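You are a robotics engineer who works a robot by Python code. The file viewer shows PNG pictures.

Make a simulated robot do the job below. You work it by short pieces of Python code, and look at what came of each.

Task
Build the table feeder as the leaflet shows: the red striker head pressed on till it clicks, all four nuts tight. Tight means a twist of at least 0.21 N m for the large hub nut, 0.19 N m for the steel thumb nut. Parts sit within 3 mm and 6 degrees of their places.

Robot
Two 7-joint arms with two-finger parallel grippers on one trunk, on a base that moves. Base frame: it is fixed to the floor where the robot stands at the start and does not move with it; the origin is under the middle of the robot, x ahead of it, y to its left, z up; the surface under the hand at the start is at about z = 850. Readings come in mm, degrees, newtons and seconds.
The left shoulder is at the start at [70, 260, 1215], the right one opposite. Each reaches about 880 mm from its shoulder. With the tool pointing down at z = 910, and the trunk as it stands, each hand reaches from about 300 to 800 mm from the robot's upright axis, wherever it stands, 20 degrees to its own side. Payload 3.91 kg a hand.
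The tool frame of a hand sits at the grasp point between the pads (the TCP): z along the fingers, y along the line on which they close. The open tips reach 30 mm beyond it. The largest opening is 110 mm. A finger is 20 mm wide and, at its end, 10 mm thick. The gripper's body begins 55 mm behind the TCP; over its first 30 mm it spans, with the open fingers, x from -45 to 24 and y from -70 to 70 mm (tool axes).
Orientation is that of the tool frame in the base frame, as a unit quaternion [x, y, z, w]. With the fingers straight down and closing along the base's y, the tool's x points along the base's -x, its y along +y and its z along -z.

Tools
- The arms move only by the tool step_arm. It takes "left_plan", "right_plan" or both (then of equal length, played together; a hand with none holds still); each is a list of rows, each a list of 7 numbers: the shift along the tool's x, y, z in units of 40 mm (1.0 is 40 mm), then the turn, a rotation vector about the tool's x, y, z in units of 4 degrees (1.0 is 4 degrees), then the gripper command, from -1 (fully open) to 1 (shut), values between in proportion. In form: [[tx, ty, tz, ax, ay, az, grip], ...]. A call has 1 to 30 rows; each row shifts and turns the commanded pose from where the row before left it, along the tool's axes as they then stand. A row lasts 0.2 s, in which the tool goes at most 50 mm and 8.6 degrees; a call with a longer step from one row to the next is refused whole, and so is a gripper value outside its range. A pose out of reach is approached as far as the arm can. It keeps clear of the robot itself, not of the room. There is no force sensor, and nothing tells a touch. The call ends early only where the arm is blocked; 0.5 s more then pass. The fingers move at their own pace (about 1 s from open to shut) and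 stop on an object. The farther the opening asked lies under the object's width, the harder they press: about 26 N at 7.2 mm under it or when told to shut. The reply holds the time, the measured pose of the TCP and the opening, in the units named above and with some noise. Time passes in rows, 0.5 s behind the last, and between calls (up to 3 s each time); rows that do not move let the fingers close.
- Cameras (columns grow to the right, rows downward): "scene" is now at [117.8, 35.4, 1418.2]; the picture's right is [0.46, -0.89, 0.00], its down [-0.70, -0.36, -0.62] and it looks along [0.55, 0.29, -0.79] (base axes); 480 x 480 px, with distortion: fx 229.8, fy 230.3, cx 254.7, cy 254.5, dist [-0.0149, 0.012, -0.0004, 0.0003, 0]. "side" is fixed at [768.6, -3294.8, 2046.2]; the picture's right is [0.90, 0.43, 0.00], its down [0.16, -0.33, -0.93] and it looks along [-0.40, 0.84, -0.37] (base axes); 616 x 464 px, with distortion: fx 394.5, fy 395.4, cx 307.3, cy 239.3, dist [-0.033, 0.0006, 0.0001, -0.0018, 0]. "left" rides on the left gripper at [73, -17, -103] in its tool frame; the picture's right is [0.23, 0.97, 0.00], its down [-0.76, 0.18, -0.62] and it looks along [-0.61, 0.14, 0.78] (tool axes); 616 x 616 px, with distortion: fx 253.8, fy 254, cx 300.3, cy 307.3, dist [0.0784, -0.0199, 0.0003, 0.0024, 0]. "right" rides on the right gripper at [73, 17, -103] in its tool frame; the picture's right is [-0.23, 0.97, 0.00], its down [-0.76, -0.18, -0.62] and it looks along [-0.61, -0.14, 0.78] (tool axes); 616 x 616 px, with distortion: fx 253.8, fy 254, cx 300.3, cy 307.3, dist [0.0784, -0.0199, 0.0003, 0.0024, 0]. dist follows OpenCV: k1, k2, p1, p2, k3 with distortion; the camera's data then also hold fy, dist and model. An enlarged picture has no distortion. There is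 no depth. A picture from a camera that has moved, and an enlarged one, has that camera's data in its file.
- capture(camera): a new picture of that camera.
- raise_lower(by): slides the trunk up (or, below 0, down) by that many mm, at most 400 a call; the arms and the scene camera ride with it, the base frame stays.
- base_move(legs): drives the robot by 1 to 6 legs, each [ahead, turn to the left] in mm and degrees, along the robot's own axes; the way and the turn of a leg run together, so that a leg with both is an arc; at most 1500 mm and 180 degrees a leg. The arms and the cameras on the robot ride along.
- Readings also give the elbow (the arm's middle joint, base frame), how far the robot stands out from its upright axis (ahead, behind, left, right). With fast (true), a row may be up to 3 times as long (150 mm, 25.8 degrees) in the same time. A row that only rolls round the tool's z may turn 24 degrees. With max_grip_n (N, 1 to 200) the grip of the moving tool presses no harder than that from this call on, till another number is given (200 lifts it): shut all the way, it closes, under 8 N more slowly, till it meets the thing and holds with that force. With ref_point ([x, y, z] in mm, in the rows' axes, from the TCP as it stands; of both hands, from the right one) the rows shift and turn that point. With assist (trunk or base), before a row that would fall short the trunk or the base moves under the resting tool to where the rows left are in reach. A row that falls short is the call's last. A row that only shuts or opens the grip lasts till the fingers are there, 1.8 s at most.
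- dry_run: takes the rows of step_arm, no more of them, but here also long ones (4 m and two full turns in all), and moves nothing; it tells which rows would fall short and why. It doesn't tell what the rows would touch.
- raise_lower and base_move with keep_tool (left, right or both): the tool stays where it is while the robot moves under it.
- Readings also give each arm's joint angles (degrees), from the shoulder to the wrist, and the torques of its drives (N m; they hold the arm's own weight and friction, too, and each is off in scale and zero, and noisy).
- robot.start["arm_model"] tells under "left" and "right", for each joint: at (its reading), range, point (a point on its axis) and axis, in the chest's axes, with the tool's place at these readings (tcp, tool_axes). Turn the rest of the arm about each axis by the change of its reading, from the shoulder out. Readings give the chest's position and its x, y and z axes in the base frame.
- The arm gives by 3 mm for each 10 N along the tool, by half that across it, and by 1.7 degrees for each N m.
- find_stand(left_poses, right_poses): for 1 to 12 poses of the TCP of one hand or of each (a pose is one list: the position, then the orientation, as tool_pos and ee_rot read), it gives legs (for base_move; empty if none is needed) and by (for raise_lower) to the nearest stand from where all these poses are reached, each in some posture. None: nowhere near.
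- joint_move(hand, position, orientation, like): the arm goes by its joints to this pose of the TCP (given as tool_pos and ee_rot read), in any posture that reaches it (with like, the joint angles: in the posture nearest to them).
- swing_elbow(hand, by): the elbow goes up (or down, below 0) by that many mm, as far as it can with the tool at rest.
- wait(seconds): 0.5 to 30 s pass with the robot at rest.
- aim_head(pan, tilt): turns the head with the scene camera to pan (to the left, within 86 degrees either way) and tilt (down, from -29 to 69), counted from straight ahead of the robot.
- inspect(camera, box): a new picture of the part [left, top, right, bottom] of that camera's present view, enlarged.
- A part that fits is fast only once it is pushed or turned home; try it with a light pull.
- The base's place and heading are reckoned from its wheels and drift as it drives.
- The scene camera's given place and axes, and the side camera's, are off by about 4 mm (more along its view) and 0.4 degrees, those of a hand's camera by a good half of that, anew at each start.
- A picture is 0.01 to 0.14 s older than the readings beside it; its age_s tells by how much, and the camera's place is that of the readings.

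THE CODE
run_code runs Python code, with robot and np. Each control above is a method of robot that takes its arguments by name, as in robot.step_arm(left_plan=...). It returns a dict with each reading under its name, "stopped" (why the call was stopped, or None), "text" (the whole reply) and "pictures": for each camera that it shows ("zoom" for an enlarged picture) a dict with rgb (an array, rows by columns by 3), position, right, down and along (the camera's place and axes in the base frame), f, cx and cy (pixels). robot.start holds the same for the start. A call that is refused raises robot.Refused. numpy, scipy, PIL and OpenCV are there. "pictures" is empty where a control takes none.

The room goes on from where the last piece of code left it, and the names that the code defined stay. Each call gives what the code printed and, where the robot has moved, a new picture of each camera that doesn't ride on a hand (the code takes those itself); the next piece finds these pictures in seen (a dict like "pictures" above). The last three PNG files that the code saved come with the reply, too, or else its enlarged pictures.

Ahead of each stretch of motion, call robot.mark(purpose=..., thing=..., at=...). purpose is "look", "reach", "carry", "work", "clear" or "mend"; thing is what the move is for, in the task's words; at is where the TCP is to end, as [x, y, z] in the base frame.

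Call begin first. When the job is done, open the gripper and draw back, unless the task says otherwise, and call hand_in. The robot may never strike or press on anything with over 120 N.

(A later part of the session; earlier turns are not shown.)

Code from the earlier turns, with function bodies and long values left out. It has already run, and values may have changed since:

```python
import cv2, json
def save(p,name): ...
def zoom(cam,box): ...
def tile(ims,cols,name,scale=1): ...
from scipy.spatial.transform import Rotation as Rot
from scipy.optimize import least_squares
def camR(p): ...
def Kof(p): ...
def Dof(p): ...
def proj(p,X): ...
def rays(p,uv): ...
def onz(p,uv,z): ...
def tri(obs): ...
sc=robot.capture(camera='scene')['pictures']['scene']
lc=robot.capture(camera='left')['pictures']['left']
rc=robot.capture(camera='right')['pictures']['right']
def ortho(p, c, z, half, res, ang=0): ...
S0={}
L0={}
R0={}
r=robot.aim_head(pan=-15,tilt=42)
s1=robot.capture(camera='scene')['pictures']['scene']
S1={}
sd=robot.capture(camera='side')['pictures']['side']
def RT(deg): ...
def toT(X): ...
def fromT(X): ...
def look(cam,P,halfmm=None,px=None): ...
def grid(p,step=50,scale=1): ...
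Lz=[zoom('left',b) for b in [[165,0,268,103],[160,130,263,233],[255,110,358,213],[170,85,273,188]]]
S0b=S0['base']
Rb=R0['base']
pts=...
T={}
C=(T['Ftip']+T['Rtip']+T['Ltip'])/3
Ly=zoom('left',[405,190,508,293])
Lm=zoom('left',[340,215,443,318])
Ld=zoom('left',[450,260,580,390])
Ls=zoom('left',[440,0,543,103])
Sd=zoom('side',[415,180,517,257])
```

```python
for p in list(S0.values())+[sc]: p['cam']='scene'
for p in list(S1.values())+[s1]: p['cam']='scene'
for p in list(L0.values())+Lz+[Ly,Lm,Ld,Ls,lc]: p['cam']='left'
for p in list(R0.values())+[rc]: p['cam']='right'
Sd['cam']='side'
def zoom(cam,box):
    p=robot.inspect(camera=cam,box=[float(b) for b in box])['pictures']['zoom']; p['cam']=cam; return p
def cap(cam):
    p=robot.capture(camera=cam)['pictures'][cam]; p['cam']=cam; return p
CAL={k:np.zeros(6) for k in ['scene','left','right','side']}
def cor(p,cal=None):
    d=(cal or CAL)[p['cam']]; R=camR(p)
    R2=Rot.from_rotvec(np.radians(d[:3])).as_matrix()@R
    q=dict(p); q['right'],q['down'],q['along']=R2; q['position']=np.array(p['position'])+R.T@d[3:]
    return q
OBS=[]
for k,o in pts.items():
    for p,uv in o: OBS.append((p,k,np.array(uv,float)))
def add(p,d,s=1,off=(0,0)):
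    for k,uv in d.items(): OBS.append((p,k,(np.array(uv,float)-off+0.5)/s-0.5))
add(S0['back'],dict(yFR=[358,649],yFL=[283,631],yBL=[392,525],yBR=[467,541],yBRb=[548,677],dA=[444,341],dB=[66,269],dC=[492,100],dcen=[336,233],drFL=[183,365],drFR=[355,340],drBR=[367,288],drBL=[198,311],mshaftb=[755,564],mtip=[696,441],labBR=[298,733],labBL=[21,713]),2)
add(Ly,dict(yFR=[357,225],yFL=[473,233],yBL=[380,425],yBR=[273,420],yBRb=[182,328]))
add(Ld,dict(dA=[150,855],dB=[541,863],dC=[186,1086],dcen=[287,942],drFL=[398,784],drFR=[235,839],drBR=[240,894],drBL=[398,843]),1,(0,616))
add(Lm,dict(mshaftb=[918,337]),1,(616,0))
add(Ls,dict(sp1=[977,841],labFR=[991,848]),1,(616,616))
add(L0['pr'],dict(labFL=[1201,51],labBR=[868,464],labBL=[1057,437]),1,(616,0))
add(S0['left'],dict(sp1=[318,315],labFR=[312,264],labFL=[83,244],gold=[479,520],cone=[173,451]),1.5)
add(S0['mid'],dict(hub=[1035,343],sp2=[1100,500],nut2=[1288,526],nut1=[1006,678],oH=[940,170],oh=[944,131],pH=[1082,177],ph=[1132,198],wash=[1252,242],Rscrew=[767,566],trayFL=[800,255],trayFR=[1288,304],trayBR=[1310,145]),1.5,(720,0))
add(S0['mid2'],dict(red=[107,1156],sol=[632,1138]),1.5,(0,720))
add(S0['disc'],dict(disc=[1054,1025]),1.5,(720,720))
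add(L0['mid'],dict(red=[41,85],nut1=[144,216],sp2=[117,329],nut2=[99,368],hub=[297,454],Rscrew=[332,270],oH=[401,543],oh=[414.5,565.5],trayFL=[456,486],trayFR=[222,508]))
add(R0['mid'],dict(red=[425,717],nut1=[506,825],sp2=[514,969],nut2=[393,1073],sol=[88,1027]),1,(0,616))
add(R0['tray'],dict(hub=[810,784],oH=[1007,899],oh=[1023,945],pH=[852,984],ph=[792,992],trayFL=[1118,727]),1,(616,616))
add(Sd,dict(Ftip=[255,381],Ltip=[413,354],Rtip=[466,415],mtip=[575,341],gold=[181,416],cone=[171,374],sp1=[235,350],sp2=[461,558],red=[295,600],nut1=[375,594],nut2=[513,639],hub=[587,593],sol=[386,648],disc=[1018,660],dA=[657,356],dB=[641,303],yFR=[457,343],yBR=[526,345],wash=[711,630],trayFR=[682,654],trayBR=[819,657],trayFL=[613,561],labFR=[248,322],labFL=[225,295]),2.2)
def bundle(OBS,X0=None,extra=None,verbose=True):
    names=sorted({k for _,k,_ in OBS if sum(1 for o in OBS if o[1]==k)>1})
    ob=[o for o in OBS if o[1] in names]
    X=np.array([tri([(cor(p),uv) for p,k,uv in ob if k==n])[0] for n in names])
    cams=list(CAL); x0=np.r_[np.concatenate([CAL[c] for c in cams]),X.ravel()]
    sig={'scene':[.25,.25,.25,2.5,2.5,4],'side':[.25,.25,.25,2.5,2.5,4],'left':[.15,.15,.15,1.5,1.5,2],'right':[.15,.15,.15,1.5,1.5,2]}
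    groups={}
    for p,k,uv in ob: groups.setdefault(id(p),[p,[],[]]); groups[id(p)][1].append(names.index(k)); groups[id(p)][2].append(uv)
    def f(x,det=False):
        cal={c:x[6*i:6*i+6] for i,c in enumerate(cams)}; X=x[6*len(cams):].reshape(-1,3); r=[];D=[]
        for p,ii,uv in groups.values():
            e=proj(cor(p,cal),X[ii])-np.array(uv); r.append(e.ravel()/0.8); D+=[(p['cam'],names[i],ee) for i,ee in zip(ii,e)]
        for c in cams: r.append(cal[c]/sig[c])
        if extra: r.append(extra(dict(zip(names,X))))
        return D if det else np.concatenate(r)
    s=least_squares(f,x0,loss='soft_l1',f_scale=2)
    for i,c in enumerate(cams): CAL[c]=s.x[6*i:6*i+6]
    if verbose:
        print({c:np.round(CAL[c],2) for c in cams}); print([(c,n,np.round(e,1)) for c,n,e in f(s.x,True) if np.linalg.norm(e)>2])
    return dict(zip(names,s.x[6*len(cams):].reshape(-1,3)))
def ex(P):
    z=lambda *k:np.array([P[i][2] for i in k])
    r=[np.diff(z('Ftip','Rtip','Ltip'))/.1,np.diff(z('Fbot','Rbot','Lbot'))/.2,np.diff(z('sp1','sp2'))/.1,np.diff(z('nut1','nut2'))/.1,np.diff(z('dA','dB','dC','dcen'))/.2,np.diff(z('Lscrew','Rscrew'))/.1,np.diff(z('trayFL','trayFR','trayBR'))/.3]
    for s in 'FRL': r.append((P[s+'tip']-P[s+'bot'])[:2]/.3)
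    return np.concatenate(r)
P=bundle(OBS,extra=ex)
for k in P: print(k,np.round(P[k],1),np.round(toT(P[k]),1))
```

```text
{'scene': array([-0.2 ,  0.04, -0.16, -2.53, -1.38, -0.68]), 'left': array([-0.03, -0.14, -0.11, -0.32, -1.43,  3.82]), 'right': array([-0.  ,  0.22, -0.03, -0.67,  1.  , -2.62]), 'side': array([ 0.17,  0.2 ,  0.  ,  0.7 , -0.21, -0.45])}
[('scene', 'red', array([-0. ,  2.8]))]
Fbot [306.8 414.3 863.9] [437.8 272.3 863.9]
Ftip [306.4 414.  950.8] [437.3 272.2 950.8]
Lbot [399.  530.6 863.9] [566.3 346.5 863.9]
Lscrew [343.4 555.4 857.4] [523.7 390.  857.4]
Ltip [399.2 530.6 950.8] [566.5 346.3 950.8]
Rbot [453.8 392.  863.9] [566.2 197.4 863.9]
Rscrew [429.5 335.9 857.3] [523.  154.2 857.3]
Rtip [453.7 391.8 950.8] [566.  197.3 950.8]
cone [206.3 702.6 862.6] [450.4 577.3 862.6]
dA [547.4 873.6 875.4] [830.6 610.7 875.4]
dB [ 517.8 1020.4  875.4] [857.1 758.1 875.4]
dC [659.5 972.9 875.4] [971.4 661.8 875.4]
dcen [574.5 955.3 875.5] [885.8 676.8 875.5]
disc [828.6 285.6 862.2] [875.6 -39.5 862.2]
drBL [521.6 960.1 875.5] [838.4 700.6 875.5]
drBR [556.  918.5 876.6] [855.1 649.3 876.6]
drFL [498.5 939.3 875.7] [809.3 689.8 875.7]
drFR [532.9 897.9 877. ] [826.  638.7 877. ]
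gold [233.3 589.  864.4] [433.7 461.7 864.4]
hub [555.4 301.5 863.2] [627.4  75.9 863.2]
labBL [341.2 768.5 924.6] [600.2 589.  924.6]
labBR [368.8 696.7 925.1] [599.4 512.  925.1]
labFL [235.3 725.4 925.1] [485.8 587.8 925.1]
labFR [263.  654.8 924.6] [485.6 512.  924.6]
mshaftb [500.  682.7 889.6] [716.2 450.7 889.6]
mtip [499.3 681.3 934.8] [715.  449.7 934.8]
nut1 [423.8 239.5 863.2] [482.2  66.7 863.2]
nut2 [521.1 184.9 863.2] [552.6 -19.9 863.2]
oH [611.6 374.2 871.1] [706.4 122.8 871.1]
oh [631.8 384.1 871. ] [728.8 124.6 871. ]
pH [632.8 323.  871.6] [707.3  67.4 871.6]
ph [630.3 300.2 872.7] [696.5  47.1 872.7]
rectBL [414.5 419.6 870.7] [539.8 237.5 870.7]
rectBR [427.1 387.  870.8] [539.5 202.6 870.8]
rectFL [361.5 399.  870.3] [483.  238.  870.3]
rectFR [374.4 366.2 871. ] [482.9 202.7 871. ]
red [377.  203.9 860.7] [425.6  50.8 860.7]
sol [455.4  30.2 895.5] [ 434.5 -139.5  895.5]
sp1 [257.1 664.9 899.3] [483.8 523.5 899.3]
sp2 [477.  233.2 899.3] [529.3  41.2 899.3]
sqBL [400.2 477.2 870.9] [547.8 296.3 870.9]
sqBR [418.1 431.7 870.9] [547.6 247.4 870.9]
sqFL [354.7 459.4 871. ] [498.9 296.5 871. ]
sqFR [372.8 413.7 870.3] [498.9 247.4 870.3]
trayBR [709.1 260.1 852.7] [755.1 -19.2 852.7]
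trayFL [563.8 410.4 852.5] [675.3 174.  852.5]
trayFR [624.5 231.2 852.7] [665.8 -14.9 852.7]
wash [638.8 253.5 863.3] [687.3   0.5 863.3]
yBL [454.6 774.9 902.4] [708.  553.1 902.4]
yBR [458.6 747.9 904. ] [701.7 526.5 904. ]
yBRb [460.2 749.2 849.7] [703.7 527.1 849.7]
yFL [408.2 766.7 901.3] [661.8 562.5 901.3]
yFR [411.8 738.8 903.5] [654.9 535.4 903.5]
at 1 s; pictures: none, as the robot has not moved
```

```python
from scipy.spatial.transform import Slerp
from scipy.interpolate import CubicSpline, PchipInterpolator
for i in range(3):
    p=cap('left'); print(p['position'],p['right'],p['age_s'])
ST=dict(robot.start); ST.update({k:v for k,v in r.items()})
def pose(h): return np.array(ST[h+'_tool_pos'],float),Rot.from_quat(ST[h+'_ee_rot'])
def down(psi,tilt=0):
    # tool z down, tool x (camera side) toward azimuth psi; tilt turns about the tool's y
    a=np.radians(psi); x=np.array([np.cos(a),np.sin(a),0]); z=np.array([0,0,-1.]); y=np.cross(z,x)
    return Rot.from_matrix(np.c_[x,y,z])*Rot.from_rotvec([0,np.radians(tilt),0])
def yaw(R): x=R.as_matrix()[:,0]; return np.degrees(np.arctan2(x[1],x[0]))
def g_of(w): return float(np.clip(1-2*w/110,-1,1))
GRIP={'left':-1.,'right':-1.}
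def path(p0,R0,g0,wps,v=42,w=7.8,blend=40,ease=True,nmin=1):
    # wps: list of (pos,Rot or None,grip or None); returns poses per row along a path with rounded corners
    Ps=[np.array(p0,float)];Rs=[R0];Gs=[g0]
    for q in wps:
        Ps.append(np.array(q[0],float)); Rs.append(q[1] if len(q)>1 and q[1] is not None else Rs[-1]); Gs.append(q[2] if len(q)>2 and q[2] is not None else Gs[-1])
    d=[max(np.linalg.norm(Ps[i+1]-Ps[i])/v,np.degrees((Rs[i].inv()*Rs[i+1]).magnitude())/w,1e-3) for i in range(len(wps))]
    s=np.r_[0,np.cumsum(d)]; Ps=np.array(Ps); sl=Slerp(s,Rot.concatenate(Rs))
    def pos(t):
        for i in range(1,len(s)-1):
            l0=np.linalg.norm(Ps[i]-Ps[i-1]); l1=np.linalg.norm(Ps[i+1]-Ps[i])
            b0=min(blend/max(l0,1e-6),.5)*d[i-1]; b1=min(blend/max(l1,1e-6),.5)*d[i]
            if s[i]-b0<t<s[i]+b1:
                A=Ps[i]+(Ps[i-1]-Ps[i])*b0/d[i-1]; B=Ps[i]+(Ps[i+1]-Ps[i])*b1/d[i]; u=(t-s[i]+b0)/(b0+b1)
                return (1-u)**2*A+2*u*(1-u)*Ps[i]+u*u*B
        return np.array([np.interp(t,s,Ps[:,k]) for k in range(3)])
    L=s[-1]
    n=max(int(np.ceil(L+(1.2 if ease and L>1 else 0))),nmin)
    while True:
        wt=np.ones(n)
        if ease and n>=3: wt[0]=.5; wt[-1]=.35
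        if ease and n>=5: wt[-2]=.8
        t=np.minimum(np.cumsum(wt)/wt.sum()*L,L)
        out=[(pos(x),sl(x),float(np.interp(x,s,Gs))) for x in t]
        pp=[Ps[0]]+[o[0] for o in out]; rr=[R0]+[o[1] for o in out]
        if max(np.linalg.norm(np.diff(pp,axis=0),axis=1))<min(49,v*1.15) and max(np.degrees((rr[i].inv()*rr[i+1]).magnitude()) for i in range(n))<max(8.5,w*1.02): return out
        n+=1
def rows_of(p0,R0,seq):
    rows=[];p=np.array(p0);R=R0
    for q,Rq,g in seq:
        rows.append([float(x) for x in np.r_[R.inv().apply(q-p)/40,np.degrees((R.inv()*Rq).as_rotvec())/4,g]]); p,R=q,Rq
    return rows
def show(h):
    p,R=pose(h); zz=R.as_matrix()[:,2]
    print(h,'t',ST['time_s'],'pos',np.round(p,1),'yaw %.2f'%yaw(R),'zaxis',np.round(np.degrees(zz[:2]),2),'w',ST[h+'_width'],'q',ST[h+'_joint angles'],'tq',ST[h+'_joint torques'],'elb',ST[h+'_elbow'],'chest',ST['chest position'][2],'stop',ST['stopped'])
LOG=[]
def step(h,rows,**kw):
    for i in range(0,len(rows),30):
        r=robot.step_arm(**{h+'_plan':rows[i:i+30]},**kw); ST.update(r); GRIP[h]=rows[i:i+30][-1][6]; LOG.append({k:v for k,v in r.items() if k!='pictures'})
        if r['stopped']: print('STOPPED',r['stopped'],r['text'][:400]); break
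    return r
def go(h,wps,dry=False,quiet=False,kw={},**k):
    p0,R0=pose(h); rows=rows_of(p0,R0,path(p0,R0,GRIP[h],wps,**k))
    if dry:
        r=robot.dry_run(**{h+'_plan':rows[:30]}); print(len(rows),r['text']); return r
    r=step(h,rows,**kw)
    if not quiet: show(h)
    return r
def dryseq(h,wps):
    p0,R0=pose(h); seq=[(np.array(q[0],float),q[1],GRIP[h]) for q in wps]
    r=robot.dry_run(**{h+'_plan':rows_of(p0,R0,seq)}); print(r['text']); return r
r=dryseq('left',[([433,757,1000],down(190.3)),([433,757,910],down(190.3)),([433,757,1010],down(190.3)),([394,393,1020],down(201.6)),([394,393,925],down(201.6)),([394,393,1020],down(201.6)),([500,682,1000],down(111.6)),([500,682,895],down(111.6)),([500,682,1020],down(111.6)),([386,445,1020],down(111.6)),([386,445,910],down(111.6)),([386,445,1020],down(111.6)),([455,30,1000],down(111.6)),([455,30,890],down(111.6))])
print(r.keys())
```

```text
[ 331.3  500.9 1239. ] [-0.227  0.974 -0.   ] 0.065
[ 331.3  500.9 1239. ] [-0.227  0.974 -0.   ] 0.065
[ 331.3  500.9 1239. ] [-0.227  0.974 -0.   ] 0.065
left hand would fall short: row 4, 5, 6, 13, 14 (row 4: joint 7 at its end (1 is at the shoulder); short by 19.0 mm and 1.0 degrees; the last pose is in reach with the trunk moved by 50.0 mm; with assist the robot looks for a place from which the rows are in reach)
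dict_keys(['stopped', 'text', 'left hand would fall short', 'pictures'])
at 1 s; pictures: scene, side
```

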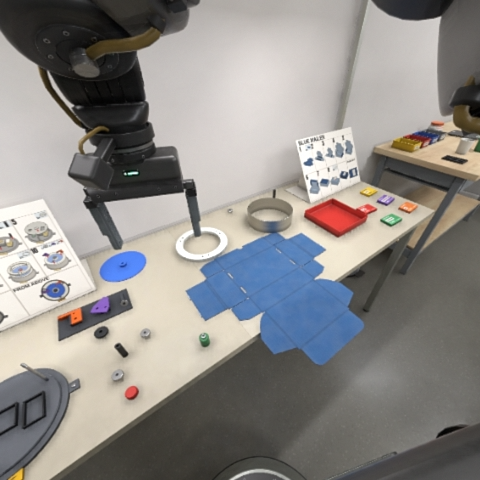

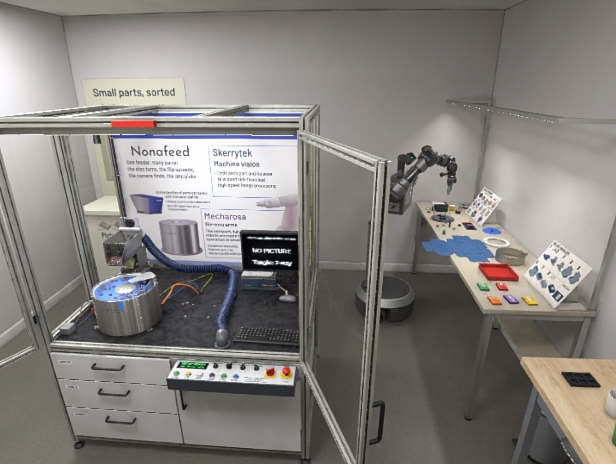

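```python
AM=robot.start['arm_model']
def fk(h,q,full=False):
    m=AM[h]; R=np.eye(3); t=np.zeros(3); J=[];A=[]
    for i in range(7):
        ax=np.array(m['axis'][i]); ax=ax/np.linalg.norm(ax); pt=np.array(m['point'][i])
        J.append(R@pt+t); A.append(R@ax)
        Ri=Rot.from_rotvec(ax*np.radians(q[i]-m['at'][i])).as_matrix(); ti=pt-Ri@pt
        t=R@ti+t; R=R@Ri
    p=R@np.array(m['tcp'])+t; Rt=R@np.array(m['tool_axes']).T
    return (p,Rt,np.array(J),np.array(A)) if full else (p,Rt)
def ik(h,p,R,q0,wq=0.02):
    rg=np.array(AM[h]['range']); Rm=R.as_matrix()
    def f(q):
        a,b=fk(h,q); return np.r_[a-p,3*np.degrees(Rot.from_matrix(b@Rm.T).as_rotvec()),wq*(q-np.array(q0))]
    s=least_squares(f,np.clip(q0,rg[:,0]+.1,rg[:,1]-.1),bounds=(rg[:,0],rg[:,1])); return s.x,np.linalg.norm(f(s.x)[:6])
q0=np.array(ST['left_joint angles'])
for ang in [0,45,90,110]:
    q=q0.copy(); out=[]
    for d in [250,300,400,500,600,640,660,680,700]:
        pt=np.array([70+d*np.cos(np.radians(ang)),260+d*np.sin(np.radians(ang)),885-1115]); q,e=ik('left',pt,down(ang+20),q); out.append((d,round(e,1),int(q[3]),int(q[6])))
    print(ang,out)
for n,uv in dict(doorfoot=[372,463],leg=[467,420],basefront=[415,305]).items(): print(n,toT(onz(sd,uv,0)[0]))
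for n,uv in dict(lidL=[90/2.2,820/2.2],lidR=[155/2.2,938/2.2],corner=[8/2.2,290/2.2]).items(): print(n,toT(onz(cor(Sd),uv,850)[0]))
r=dryseq('left',[([420,640,1070],down(95)),([433,757,1000],down(10.3)),([433,757,910],down(10.3)),([433,757,1010],down(10.3)),([394,393,1020],down(21.6)),([394,393,925],down(21.6)),([394,393,1020],down(21.6)),([500,682,1000],down(111.6)),([500,682,895],down(111.6)),([500,682,1020],down(111.6)),([386,445,1020],down(111.6)),([386,445,910],down(111.6)),([386,445,1020],down(111.6))])
```

```text
0 [(250, np.float64(21.3), 143, 27), (300, np.float64(0.0), 140, 25), (400, np.float64(0.0), 118, 10), (500, np.float64(21.8), 98, -5), (600, np.float64(66.2), 87, -12), (640, np.float64(86.9), 84, -13), (660, np.float64(97.8), 82, -13), (680, np.float64(109.2), 81, -14), (700, np.float64(121.0), 80, -14)]
45 [(250, np.float64(17.6), 143, 21), (300, np.float64(0.0), 139, 21), (400, np.float64(0.0), 119, 18), (500, np.float64(0.0), 97, 16), (600, np.float64(0.0), 69, 16), (640, np.float64(0.0), 54, 17), (660, np.float64(2.9), 46, 17), (680, np.float64(15.7), 45, 16), (700, np.float64(28.7), 44, 16)]
90 [(250, np.float64(17.5), 143, 20), (300, np.float64(0.0), 139, 20), (400, np.float64(0.0), 119, 19), (500, np.float64(0.0), 97, 19), (600, np.float64(0.0), 69, 19), (640, np.float64(0.0), 54, 19), (660, np.float64(0.0), 44, 19), (680, np.float64(0.0), 29, 19), (700, np.float64(7.0), 10, 20)]
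110 [(250, np.float64(17.5), 143, 20), (300, np.float64(0.0), 139, 20), (400, np.float64(0.0), 120, 19), (500, np.float64(0.0), 97, 19), (600, np.float64(0.0), 69, 19), (640, np.float64(0.0), 54, 18), (660, np.float64(0.0), 44, 18), (680, np.float64(2.4), 29, 3), (700, np.float64(15.3), 28, 3)]
doorfoot [ -233.705 -1683.111     0.   ]
leg [  419.04  -1325.105     0.   ]
basefront [339.132 132.56   -0.   ]
lidL [ 211.464 -340.644  850.   ]
lidR [ 213.119 -525.348  850.   ]
corner [375.437 849.556 850.   ]
every row is in reach
at 1 s; pictures: scene, side
```

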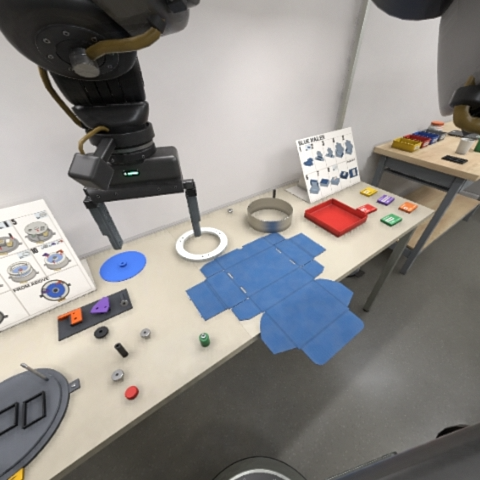

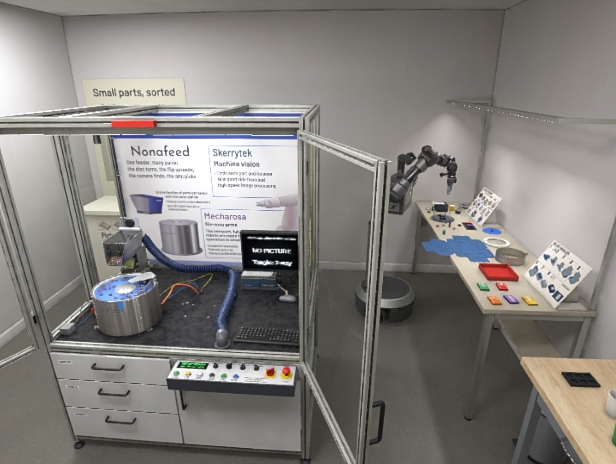

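```python
for tz in [1215,1265,1315]:
    q=q0.copy(); out=[]
    for pt,ps in [((394,393,1020),21.6),((420,200,1000),21.6),((455,30,980),21.6),((455,30,895),21.6),((455,30,895),-68),((377,204,882),21.6),((433,757,908),10.3),((500,682,895),111.6),((233,589,882),111.6),((257,665,905),111.6)]:
        q,e=ik('left',np.array(pt)-[0,0,tz],down(ps),q,0.005); out.append((round(float(e),1),[int(x) for x in q]))
    print(tz); [print('  ',o) for o in out]
r=dryseq('right',[([430,-130,1220],down(150)),([380,-330,1200],down(110))])
```

```text
1215
   (0.0, [-34, 133, 20, 130, -50, 13, -2])
   (10.9, [-65, 146, 67, 129, -67, 9, 26])
   (118.5, [-65, 146, 61, 126, -39, 3, 24])
   (150.2, [-65, 146, 47, 127, -27, -2, 17])
   (150.2, [-65, 146, 47, 127, -27, -2, -71])
   (46.5, [-65, 146, 37, 134, -36, -9, 17])
   (0.0, [-62, 126, -13, 59, -11, 45, -52])
   (2.2, [-65, 134, -6, 64, -13, 40, 57])
   (0.0, [-38, 130, -46, 121, 1, 0, 48])
   (0.0, [-36, 130, -49, 107, 2, 14, 47])
1265
   (0.0, [-43, 133, 19, 129, -47, 5, -2])
   (23.4, [-65, 146, 54, 129, -55, 1, 22])
   (135.2, [-65, 146, 53, 127, -31, 0, 20])
   (175.8, [-65, 146, 41, 127, -21, -4, 13])
   (175.8, [-65, 146, 41, 127, -21, -4, -75])
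   (74.9, [-65, 146, 26, 132, -24, -11, 9])
   (15.7, [-65, 123, -6, 63, -14, 35, -55])
   (29.0, [-65, 130, -3, 71, -13, 27, 55])
   (0.0, [-46, 124, -37, 117, 0, -4, 47])
   (0.0, [-43, 124, -41, 103, 0, 10, 46])
1315
   (0.0, [-51, 134, 18, 127, -41, -1, -3])
   (42.0, [-65, 146, 42, 128, -41, -3, 16])
   (157.4, [-65, 146, 45, 127, -25, -3, 16])
   (205.8, [-65, 146, 35, 127, -17, -6, 10])
   (205.8, [-65, 146, 35, 127, -17, -6, -78])
   (110.2, [-65, 146, 19, 130, -16, -11, 4])
   (43.4, [-65, 118, -3, 69, -14, 24, -57])
   (61.4, [-65, 126, -1, 77, -12, 17, 53])
   (0.0, [-56, 117, -26, 111, -4, -6, 46])
   (0.0, [-51, 118, -31, 98, -2, 8, 45])
every row is in reach
at 1 s; pictures: scene, side
```

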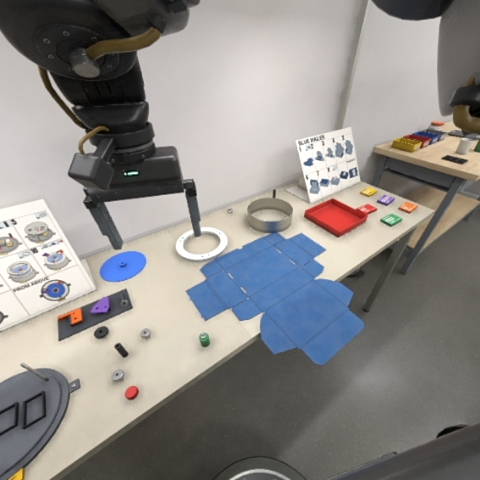

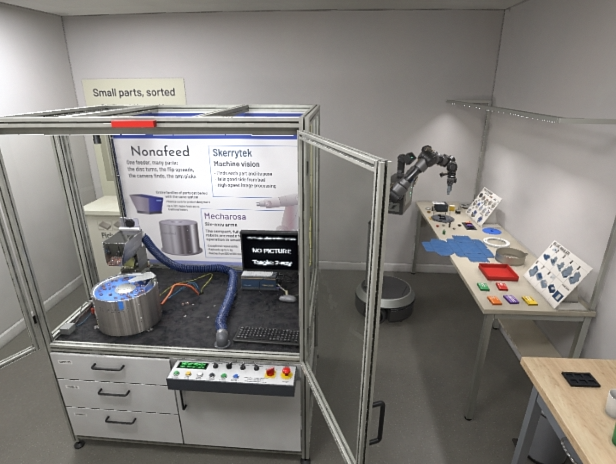

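```python
def fkf(h,q):
    m=AM[h]; R=np.eye(3); t=np.zeros(3); J=np.zeros((7,3));A=np.zeros((7,3))
    for i in range(7):
        ax=AX[h][i]; pt=PT[h][i]; J[i]=R@pt+t; A[i]=R@ax
        th=np.radians(q[i]-m['at'][i]); K=KK[h][i]; Ri=np.eye(3)+np.sin(th)*K+(1-np.cos(th))*K@K
        t=R@(pt-Ri@pt)+t; R=R@Ri
    return R@np.array(m['tcp'])+t,R@np.array(m['tool_axes']).T,J,A
AX={h:np.array(AM[h]['axis'])/np.linalg.norm(AM[h]['axis'],axis=1)[:,None] for h in AM}; PT={h:np.array(AM[h]['point']) for h in AM}
KK={h:[np.array([[0,-a[2],a[1]],[a[2],0,-a[0]],[-a[1],a[0],0]]) for a in AX[h]] for h in AM}
def ikz(h,p,q0,margin=4,it=60):
    rg=np.array(AM[h]['range'],float); lo=rg[:,0]+margin; hi=rg[:,1]-margin; q=np.clip(np.array(q0,float),lo,hi)
    for _ in range(it):
        a,R,J,A=fkf(h,q); e=np.r_[p-a,200*np.cross(R[:,2],[0,0,-1])[:2]]
        if np.linalg.norm(e)<.3: break
        Jm=np.r_[np.cross(A,a-J).T,200*A.T[:2]]; fr=np.ones(7,bool)
        for _2 in range(3):
            Jf=Jm*fr; dq=np.degrees(Jf.T@np.linalg.solve(Jf@Jf.T+200*np.eye(5),e)); b=((q<=lo)&(dq<0))|((q>=hi)&(dq>0))
            if not b.any(): break
            fr&=~b
        q=np.clip(q+dq*min(1,15/np.abs(dq).max()),lo,hi)
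    return q,np.linalg.norm(e)+(1000 if R[2,2]>0 else 0)
for name,seeds in dict(flip=[[-30,130,0,100,-30,30,0],[-50,120,-30,80,0,20,0]],normal=[[120,40,-100,100,-30,30,0],[150,50,-130,80,-20,40,0],[90,50,-80,90,-70,50,0]]).items():
  for dz in [-230,-330]:
    print(name,dz)
    for ang in [-40,-20,0,20,40,60,80,100,120,140]:
        s=''
        for d in [250,300,350,400,450,500,550,600,630,660,680]:
            pt=np.array([70+d*np.cos(np.radians(ang)),260+d*np.sin(np.radians(ang)),dz]); ok=False
            for sd_ in seeds:
                q,e=ikz('left',pt,sd_)
                if e<1 and ((q[1]>90)==(name=='flip')): ok=True;break
            s+=' #' if ok else ' .'
        print('%4d'%ang,s)
```

```text
flip -230
 -40  . . . . . . . . . . .
 -20  . . . . . . . . . . .
   0  . . # . . . . . . . .
  20  . # # # # # # . . . .
  40  . # # # # # # # # . .
  60  . # # # # # # # # # .
  80  . # # # # # # # # # #
 100  . # # # # # # # # # #
 120  . # # # # # # # # # .
 140  . . . . . . . . # . .
flip -330
 -40  . . . . . . . . . . .
 -20  . . . . . . . . . . .
   0  . . . . . . . . . . .
  20  . # # # # . . . . . .
  40  . # # # # # # . . . .
  60  . # # # # # # # . . .
  80  . # # # # # # # # . .
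 100  . # # # # # # # # . .
 120  . # # # # # # # # . .
 140  . . . . . . . . # . .
normal -230
 -40  . # # # # # # . . . .
 -20  . # # # # # # # # . .
   0  . # # # # # # # # . .
  20  . . # # # # # # # . .
  40  . . . # # # # # # . .
  60  . . . . . . . . . . .
  80  . . . . . . . . . . .
 100  . . . . . . . . . . .
 120  . . . . . . . . . . .
 140  . . . . . . . . . . .
normal -330
 -40  . # # # # # # . . . .
 -20  . # # # # # # # # . .
   0  . # # # # # # # # . .
  20  . # # # # # # # # . .
  40  . # # # # # # # # . .
  60  . . . . . . # # # . .
  80  . . . . . . . . # # .
 100  . . . . . . . . . . .
 120  . . . . . . . . . . .
 140  . . . . . . . . . . .
at 1 s; pictures: none, as the robot has not moved
```

```python
import re
def dryq(h,wps):
    p0,R0=pose(h); seq=[(np.array(q[0],float),q[1],GRIP[h]) for q in wps]
    r=robot.dry_run(**{h+'_plan':rows_of(p0,R0,seq)}); t=r['text']
    if 'every row' in t: return [],t
    return [int(x)-1 for x in re.match(r'.*?row ([\d, ]+)',t).group(1).replace(' ','').split(',') if x],t
ds=[420,350,300,270,350,450,500,550,600,630,660,680]
for dz in [-230,-300]:
    print(dz,ds)
    for ang in [0,10,20,30,45,60,90,120,130,140,150,160]:
        pre=[((70+420*np.cos(np.radians(a)),260+420*np.sin(np.radians(a)),1215+dz),down(a+60)) for a in [60,(60+ang)/2]]
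        w=pre+[((70+d*np.cos(np.radians(ang)),260+d*np.sin(np.radians(ang)),1215+dz),down(ang+30)) for d in ds]
        bad,t=dryq('left',w)
        print('%4d'%ang,''.join('   .' if i+2 in bad else '   #' for i in range(len(ds))), t[t.find('('):][:70] if bad else '')
```

```text
-230 [420, 350, 300, 270, 350, 450, 500, 550, 600, 630, 660, 680]
   0    #   #   #   .   #   .   .   .   .   .   .   . (row 6: joint 2, 4 at its end (1 is at the shoulder); short by 12.0 mm
  10    #   #   #   .   #   #   #   .   .   .   .   . (row 6: joint 2, 4 at its end (1 is at the shoulder); short by 11.0 mm
  20    #   #   #   .   #   #   #   #   .   .   .   . (row 6: joint 2, 4 at its end (1 is at the shoulder); short by 9.0 mm 
  30    #   #   #   .   #   #   #   #   #   #   .   . (row 6: joint 2, 4 at its end (1 is at the shoulder); short by 8.0 mm 
  45    #   #   #   .   #   #   #   #   #   #   #   . (row 6: joint 4 at its end (1 is at the shoulder); short by 9.0 mm and
  60    #   #   #   .   #   #   #   #   #   #   #   . (row 6: joint 4 at its end (1 is at the shoulder); short by 9.0 mm and
  90    #   #   #   .   #   #   #   #   #   #   #   # (row 6: joint 4 at its end (1 is at the shoulder); short by 9.0 mm and
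 120    #   #   #   .   #   #   #   #   #   #   #   . (row 6: joint 2, 4 at its end (1 is at the shoulder); short by 10.0 mm
 130    #   #   #   .   #   #   #   #   #   #   #   . (row 6: joint 2, 4 at its end (1 is at the shoulder); short by 9.0 mm 
 140    .   .   .   .   .   .   .   .   .   .   .   . (row 3: joint 2, 3 at its end (1 is at the shoulder); short by 45.0 mm
 150    .   .   .   .   .   .   .   .   .   .   .   . (row 3: joint 2, 3 at its end (1 is at the shoulder); short by 116.0 m
 160    .   .   .   .   .   .   .   .   .   .   .   . (row 3: joint 2, 3 at its end (1 is at the shoulder); short by 184.0 m
-300 [420, 350, 300, 270, 350, 450, 500, 550, 600, 630, 660, 680]
   0    .   .   .   .   .   .   .   .   .   .   .   . (row 3: joint 1, 2 at its end (1 is at the shoulder); short by 31.0 mm
  10    #   #   #   #   #   #   .   .   .   .   .   . (row 9: joint 1, 2 at its end (1 is at the shoulder); short by 19.0 mm
  20    #   #   #   #   #   #   #   #   .   .   .   . (row 11: joint 1, 2 at its end (1 is at the shoulder); short by 48.0 m
  30    #   #   #   #   #   #   #   #   .   .   .   . (row 11: joint 1, 2 at its end (1 is at the shoulder); short by 6.0 mm
  45    #   #   #   #   #   #   #   #   #   .   .   . (row 12: joint 1 at its end (1 is at the shoulder); short by 9.0 mm an
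  60    #   #   #   #   #   #   #   #   #   #   .   . (row 13: joint 1 at its end (1 is at the shoulder); short by 16.0 mm a
  90    #   #   #   #   #   #   #   #   #   #   #   # 
 120    #   #   #   #   #   #   #   #   #   #   .   . (row 13: joint 3 at its end (1 is at the shoulder); short by 9.0 mm an
 130    #   #   #   #   #   #   #   #   #   #   .   . (row 13: joint 3 at its end (1 is at the shoulder); short by 13.0 mm a
 140    .   .   .   .   .   .   .   .   .   .   .   . (row 3: joint 2, 3 at its end (1 is at the shoulder); short by 44.0 mm
 150    .   .   .   .   .   .   .   .   .   .   .   . (row 3: joint 2, 3 at its end (1 is at the shoulder); short by 115.0 m
 160    .   .   .   .   .   .   .   .   .   .   .   . (row 3: joint 2, 3 at its end (1 is at the shoulder); short by 183.0 m
at 1 s; pictures: scene, side
```

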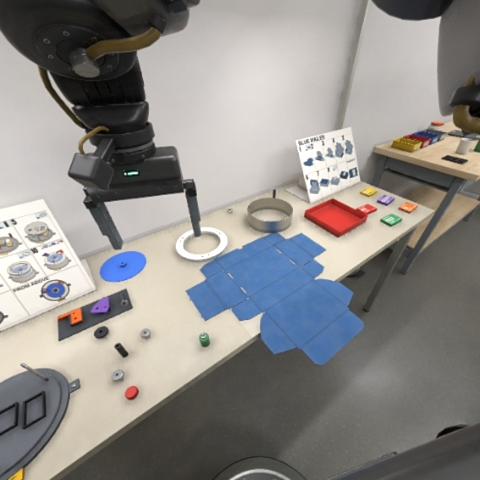

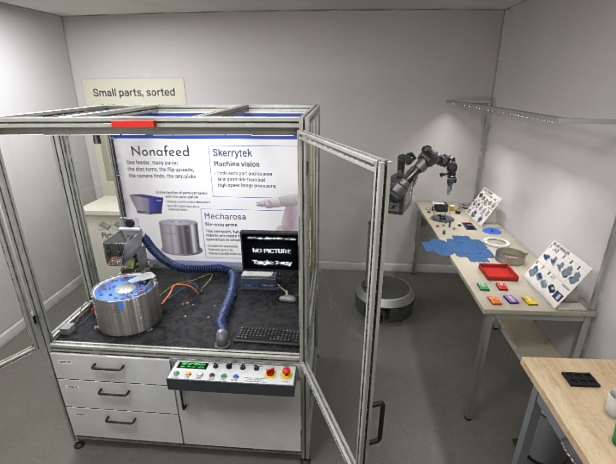

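```python
Y=(P['yFR']+P['yFL']+P['yBL']+P['yBR'])/4; print(Y)
robot.mark(purpose='reach',thing='yellow block',at=[433,757,908])
r=robot.aim_head(pan=48,tilt=50); ST.update(r)
r=robot.raise_lower(by=-55); ST.update(r); show('left')
go('left',[([418,640,1030],down(95),g_of(85)),([433.3,757,968],down(10.3),g_of(62))],blend=120)
l1=cap('left'); save(grid(l1,50,1.5),'a.png')
print(l1['position'])
```

```text
[433.333 757.062 902.832]
left t 4.5 pos [ 404.5  518.2 1079.4] yaw 180.00 zaxis [0.11 0.  ] w 110.1 q [-14.8, 129.7, 10.8, 109.3, -68.3, 33.1, 125.0] tq [10.95, 13.35, 5.49, -2.91, 0.05, -0.03, -0.03] elb [164.2, 548.9, 1389.9] chest 1159.1 stop None
left t 9.8 pos [434.3 757.6 967.9] yaw 10.21 zaxis [-0.14  0.33] w 61.7 q [-45.6, 132.1, -24.1, 63.5, -18.4, 53.6, -56.3] tq [16.77, 13.75, 1.23, -5.88, -0.18, -0.08, -0.06] elb [264.7, 547.6, 1309.5] chest 1159.1 stop None
[ 502.2  787.2 1073.2]
at 10 s; pictures: scene, side, a.png
```

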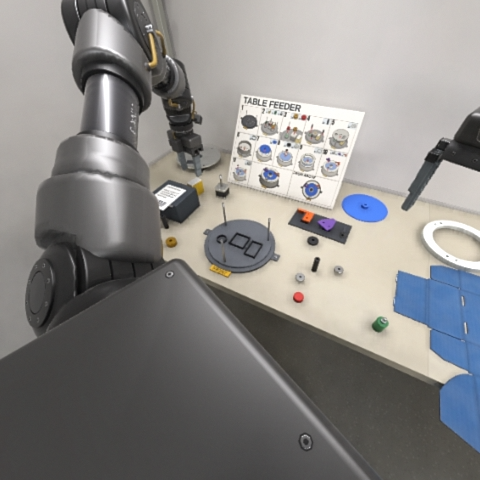

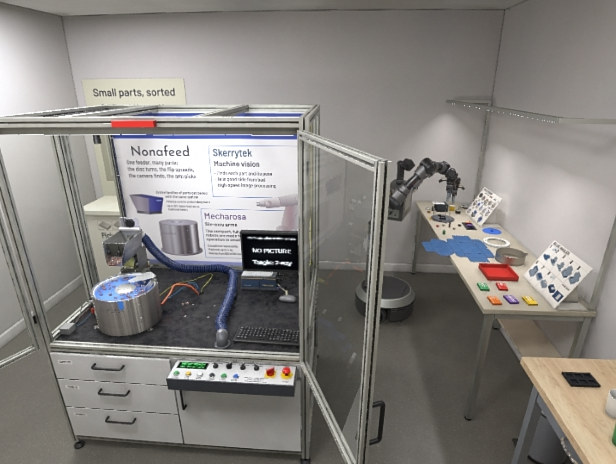

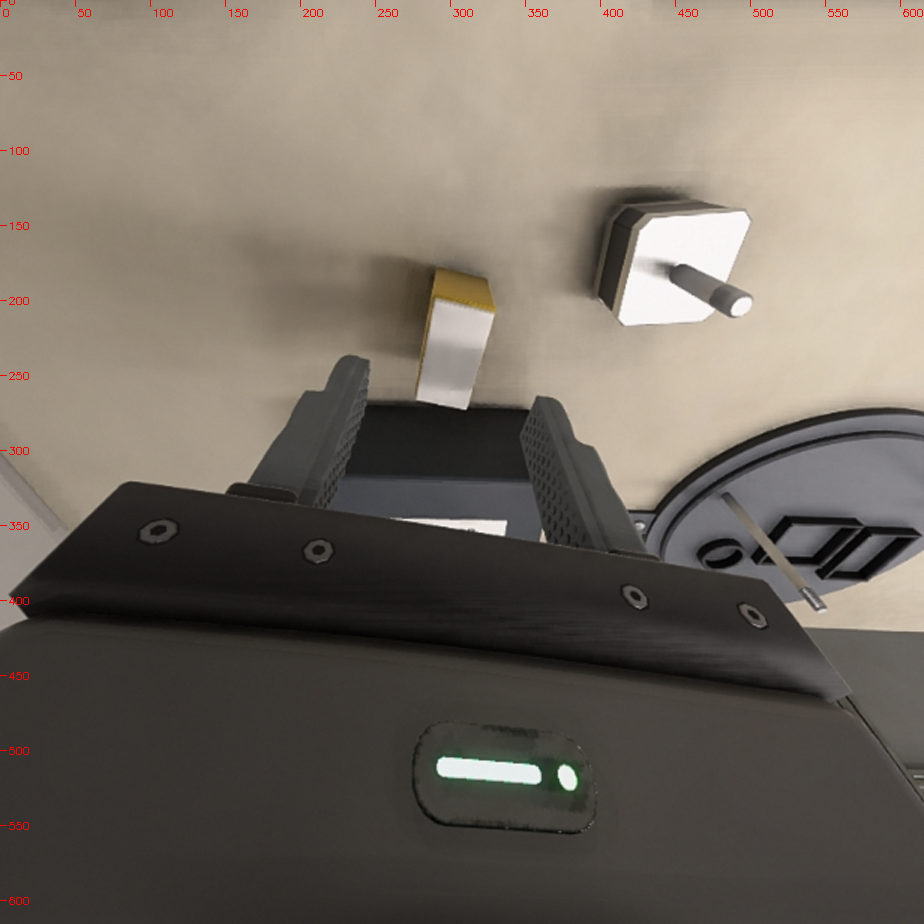

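```python
def look(cam,X,halfmm=30,px=None):
    p=cap(cam); pc=cor(p)
    uv=proj(pc,X)[0]; W=p['rgb'].shape[1]; H=p['rgb'].shape[0]
    if px is None:
        c=(np.array(X)-pc['position'])@camR(pc).T
        px=max(halfmm*p['f']/c[2],W/12)
    px=min(px,W/2-1); py=px*H/W
    x=np.clip(uv[0],px,W-px); y=np.clip(uv[1],py,H-py)
    return zoom(cam,[x-px,y-py,x+px,y+py])
def ov(p,ptsd={},curves=[],scale=1,g=True):
    im=grid(p,50,scale) if g else (cv2.resize(p['rgb'],None,fx=scale,fy=scale,interpolation=cv2.INTER_CUBIC) if scale!=1 else p['rgb'].copy()); pc=cor(p)
    for k,X in ptsd.items():
        u=(proj(pc,X)[0]+.5)*scale-.5
        if 0<=u[0]<im.shape[1] and 0<=u[1]<im.shape[0]:
            cv2.circle(im,(int(round(u[0]*16)),int(round(u[1]*16))),24,(0,255,0),-1,cv2.LINE_AA,4); cv2.putText(im,k,(int(u[0])+6,int(u[1])-6),0,0.4,(0,200,0),1)
    for c in curves:
        for u in (proj(pc,c)+.5)*scale-.5:
            if 0<=u[0]<im.shape[1] and 0<=u[1]<im.shape[0]: cv2.circle(im,(int(round(u[0]*16)),int(round(u[1]*16))),12,(0,255,0),-1,cv2.LINE_AA,4)
    return im
z1=[look('left',Y,35),look('left',P['mshaftb']+[0,0,15],35),look('left',(P['Ltip']+P['sqFL'])/2+[0,0,-30],50),look('left',(P['Ltip']+P['rectBL'])/2+[0,0,-30],50)]
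tile([ov(z,P) for z in z1],2,'a.png')
```

```text
at 10 s; pictures: a.png
```

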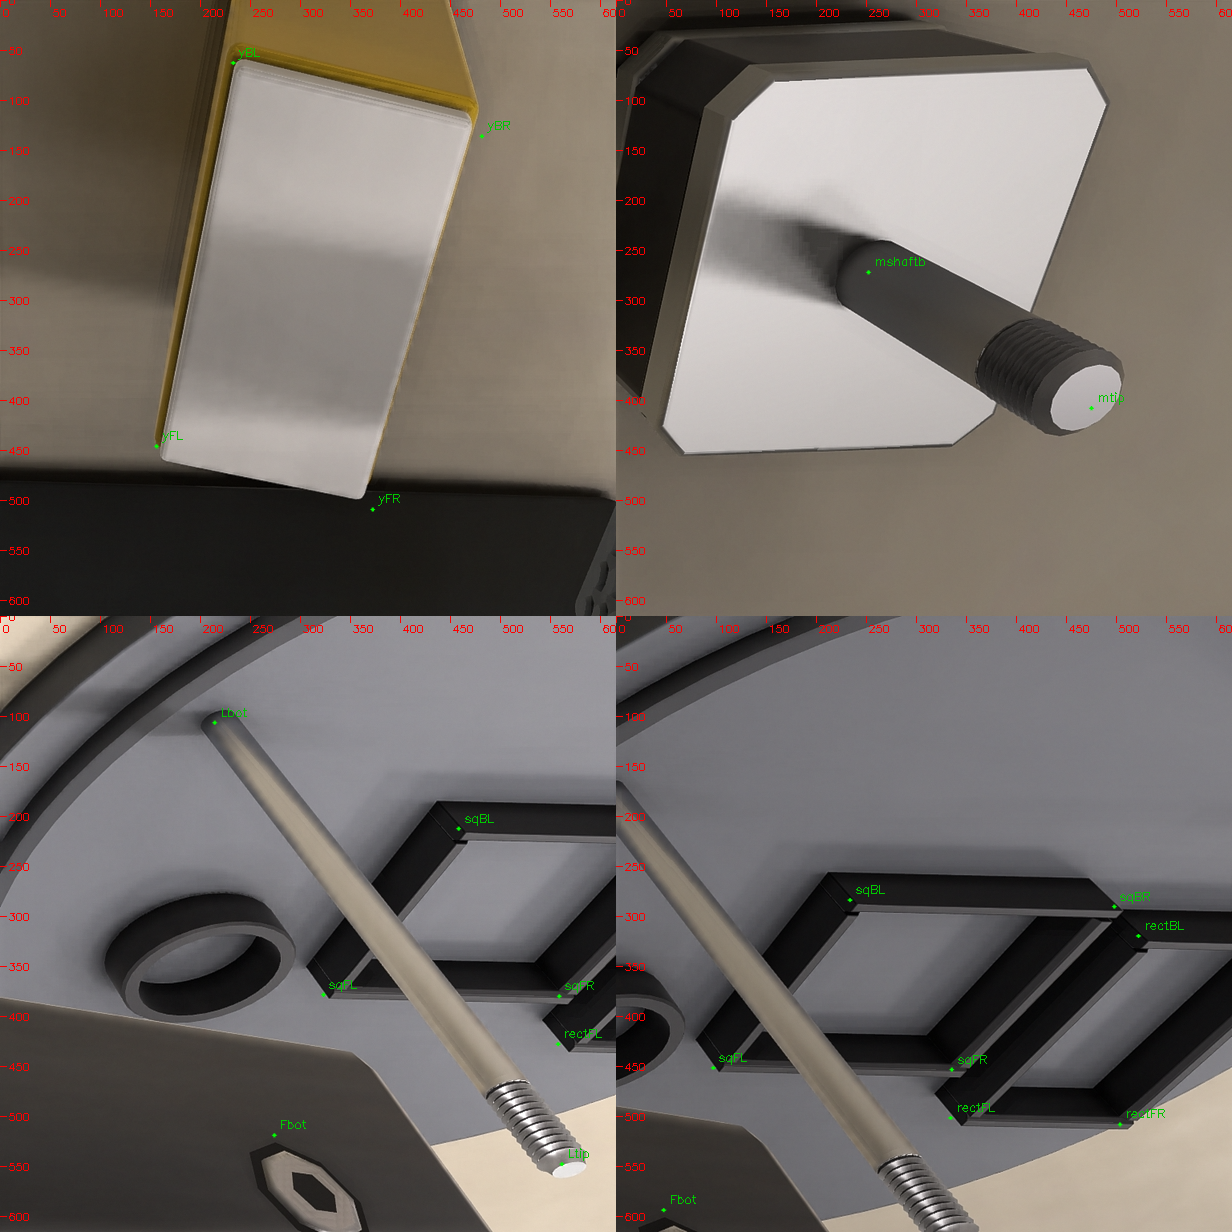

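```python
add(z1[1],dict(mtip=[1086,398]),1,(616,0))
add(z1[2],dict(Ltip=[569,1170],Lbot=[221,723],sqFL=[329,997]),1,(0,616))
add(z1[3],dict(sqBL=[858,903],sqBR=[1124,910],rectBL=[1148,940],rectFL=[963,1125],rectFR=[1130,1128],sqFR=[964,1074]),1,(616,616))
P=bundle(OBS,extra=ex)
from scipy.ndimage import map_coordinates, gaussian_filter
def edges(p,pts3,nrm3,rng=10,sign=0,chan=None,sig=1.0):
    # image edge points near the projected model points, searched along the projected normal
    pc=cor(p); im=p['rgb'].astype(float)
    G=gaussian_filter(im,(sig,sig,0)) if chan is None else gaussian_filter(im@np.array(chan,float),sig)[...,None]
    u=proj(pc,pts3); tng=np.cross(nrm3,[0,0,1.]); t2=proj(pc,pts3+.05*tng)-u; t2/=np.linalg.norm(t2,axis=1)[:,None]
    n=np.c_[-t2[:,1],t2[:,0]]; n*=np.sign(((proj(pc,pts3+.05*nrm3)-u)*n).sum(1))[:,None]
    s=np.arange(-rng,rng+.01,.25); Q=u[:,None]+s[None,:,None]*n[:,None]
    V=np.stack([map_coordinates(G[...,c],[Q[...,1],Q[...,0]],order=1,mode='nearest') for c in range(G.shape[2])],-1)
    D=np.gradient(V,axis=1)*4; M=np.linalg.norm(D,axis=2) if sign==0 else sign*D.mean(2)
    M=gaussian_filter(M,(0,1.5)); k=M.argmax(1); st=M.max(1)
    ok=(u[:,0]>2)&(u[:,1]>2)&(u[:,0]<im.shape[1]-3)&(u[:,1]<im.shape[0]-3)&(k>0)&(k<len(s)-1)
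    ok&=st>0.25*np.median(st[ok]) if ok.any() else ok
    return u+s[k,None]*n,n,ok
def circ(c,r,a0=0,a1=360,n=60):
    a=np.radians(np.linspace(a0,a1,n,endpoint=False)); N=np.c_[np.cos(a),np.sin(a),0*a]; return np.array(c)+r*N,N
def rect(c,ang,lx,ly,n=14,m=.8,sides=(0,1,2,3)):
    t=np.linspace(-m,m,n); o=np.ones(n); S=[(np.c_[o*lx/2,t*ly/2],[1,0]),(np.c_[t*lx/2,o*ly/2],[0,1]),(np.c_[-o*lx/2,t*ly/2],[-1,0]),(np.c_[t*lx/2,-o*ly/2],[0,-1])]
    X=np.vstack([S[i][0] for i in sides]); N=np.vstack([np.tile(S[i][1],(n,1)) for i in sides])
    return np.array(c)+np.c_[X,0*X[:,0]]@RT(ang).T,np.c_[N,0*X[:,0]]@RT(ang).T
def fitm(ps,model,x0,rngs=(14,6,3),**kw):
    ps=ps if isinstance(ps,list) else [ps]; x=np.array(x0,float)
    for rg in rngs:
        X,N=model(x); E=[edges(p,X,N,rg,**kw) for p in ps]; pcs=[cor(p) for p in ps]
        def f(x):
            X,_=model(x); return np.concatenate([((proj(pc,X)-e)*n).sum(1)[ok] for pc,(e,n,ok) in zip(pcs,E)])
        s=least_squares(f,x,loss='cauchy',f_scale=max(.7,rg/6)); x=s.x
    return x,(round(float(np.median(np.abs(f(x)))),2),len(f(x)))
def fitc(p,c,r,a0=0,a1=360,fixr=False,**kw):
    z=c[2]
    if fixr: x,e=fitm(p,lambda x:circ([x[0],x[1],z],r,a0,a1),c[:2],**kw); return np.array([x[0],x[1],z]),r,e
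    x,e=fitm(p,lambda x:circ([x[0],x[1],z],x[2],a0,a1),[c[0],c[1],r],**kw); return np.array([x[0],x[1],z]),x[2],e
mod=lambda x:rect([x[0],x[1],x[2]],x[3],x[4],x[5])
xy,e=fitm([z1[0],Ly,S0['back']],mod,[433.3,757,903,10.3,47,27]); print(xy,e)
tile([ov(z,{},[mod(xy)[0]]) for z in [z1[0],Ly]],2,'a.png')
for k in ['Ftip','Rtip','Ltip','Lbot','mtip','mshaftb','sqBL','rectFR']: print(k,P[k])
```

```text
{'scene': array([-0.14, -0.05, -0.12, -3.12, -1.95, -0.55]), 'left': array([-0.03, -0.  , -0.04,  0.11, -1.82,  4.56]), 'right': array([ 0.02,  0.25,  0.  , -0.76,  1.  , -2.33]), 'side': array([ 0.2 ,  0.2 , -0.  ,  1.07, -1.1 ,  0.26])}
[('left', 'sqFR', array([-1.4,  1.6])), ('scene', 'red', array([0.2, 2.9])), ('left', 'red', array([-0.6,  2. ])), ('side', 'dB', array([-2.1,  0.3]))]
[433.286 757.624 902.531  10.408  47.563  26.021] (0.18, 130)
Ftip [306.606 413.75  950.299]
Rtip [453.854 391.429 950.289]
Ltip [399.285 530.179 950.308]
Lbot [399.26  530.153 863.157]
mtip [499.611 681.825 932.983]
mshaftb [500.13  681.977 888.725]
sqBL [400.41  476.646 870.34 ]
rectFR [374.623 365.648 870.54 ]
at 10 s; pictures: a.png
```

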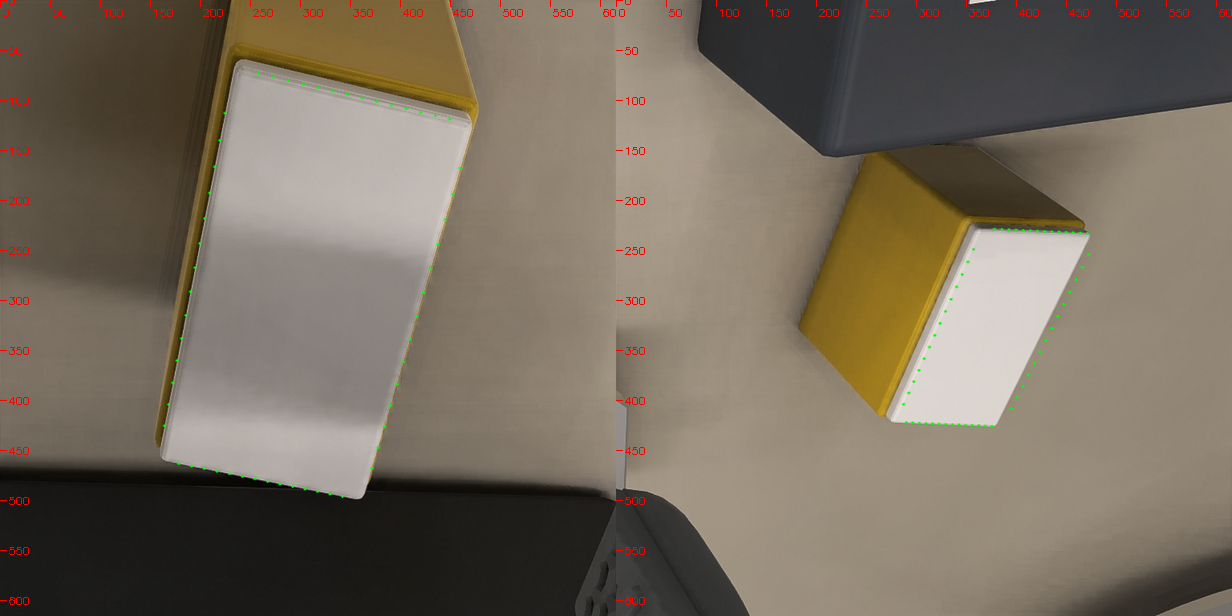

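```python
def rel(p,tp,tq):
    R=Rot.from_quat(tq); return R.inv().apply(p['position']-np.array(tp)), R.as_matrix().T@camR(p).T
a=rel(lc,robot.start['left_tool_pos'],robot.start['left_ee_rot']); b=rel(l1,ST['left_tool_pos'],ST['left_ee_rot'])
print(a[0],b[0]); print(a[1].T,b[1].T); print(np.degrees(Rot.from_matrix(a[1]@b[1].T).as_rotvec()))
print(rel(rc,robot.start['right_tool_pos'],robot.start['right_ee_rot']))
print(list(l1['right']),ST['left_ee_rot'])
for S in [robot.start,ST]:
    p,R=fk('left',S['left_joint angles']); print(p+S['chest position'],S['left_tool_pos'],S['chest axes'])
tp,tR=pose('left')
F={'A%d'%i:tp+tR.apply([sx*10,sy*61.7/2,30]) for i,(sx,sy) in enumerate([(1,1),(-1,1),(1,-1),(-1,-1)])}
zf=[look('left',tp+tR.apply([0,s*33,22]),20) for s in (-1,1)]
tile([ov(z,F) for z in zf],2,'a.png')
```

```text
[  72.792  -17.9   -104.146] [  71.919  -17.74  -105.298]
[[ 0.227  0.974 -0.   ]
 [-0.763  0.177 -0.622]
 [-0.605  0.141  0.783]] [[ 0.227  0.974 -0.002]
 [-0.761  0.176 -0.625]
 [-0.608  0.143  0.781]]
[ 0.127  0.207 -0.004]
(array([  72.6,   17.2, -102.4]), array([[-0.227, -0.762, -0.607],
       [ 0.974, -0.177, -0.142],
       [ 0.001, -0.623,  0.782]]))
[np.float64(0.3958), np.float64(-0.9184), np.float64(-0.0048)] [0.996, 0.089, -0.001, -0.003]
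[ 405.447  518.922 1135.739] [404.3, 518.8, 1135.0] [[1.0, 0.0, -0.0001], [0.0, 1.0, -0.0003], [0.0001, 0.0003, 1.0]]
[433.111 757.139 968.217] [434.3, 757.6, 967.9] [[1.0, 0.0, -0.0001], [0.0, 1.0, -0.0003], [0.0001, 0.0003, 1.0]]
at 10 s; pictures: a.png
```

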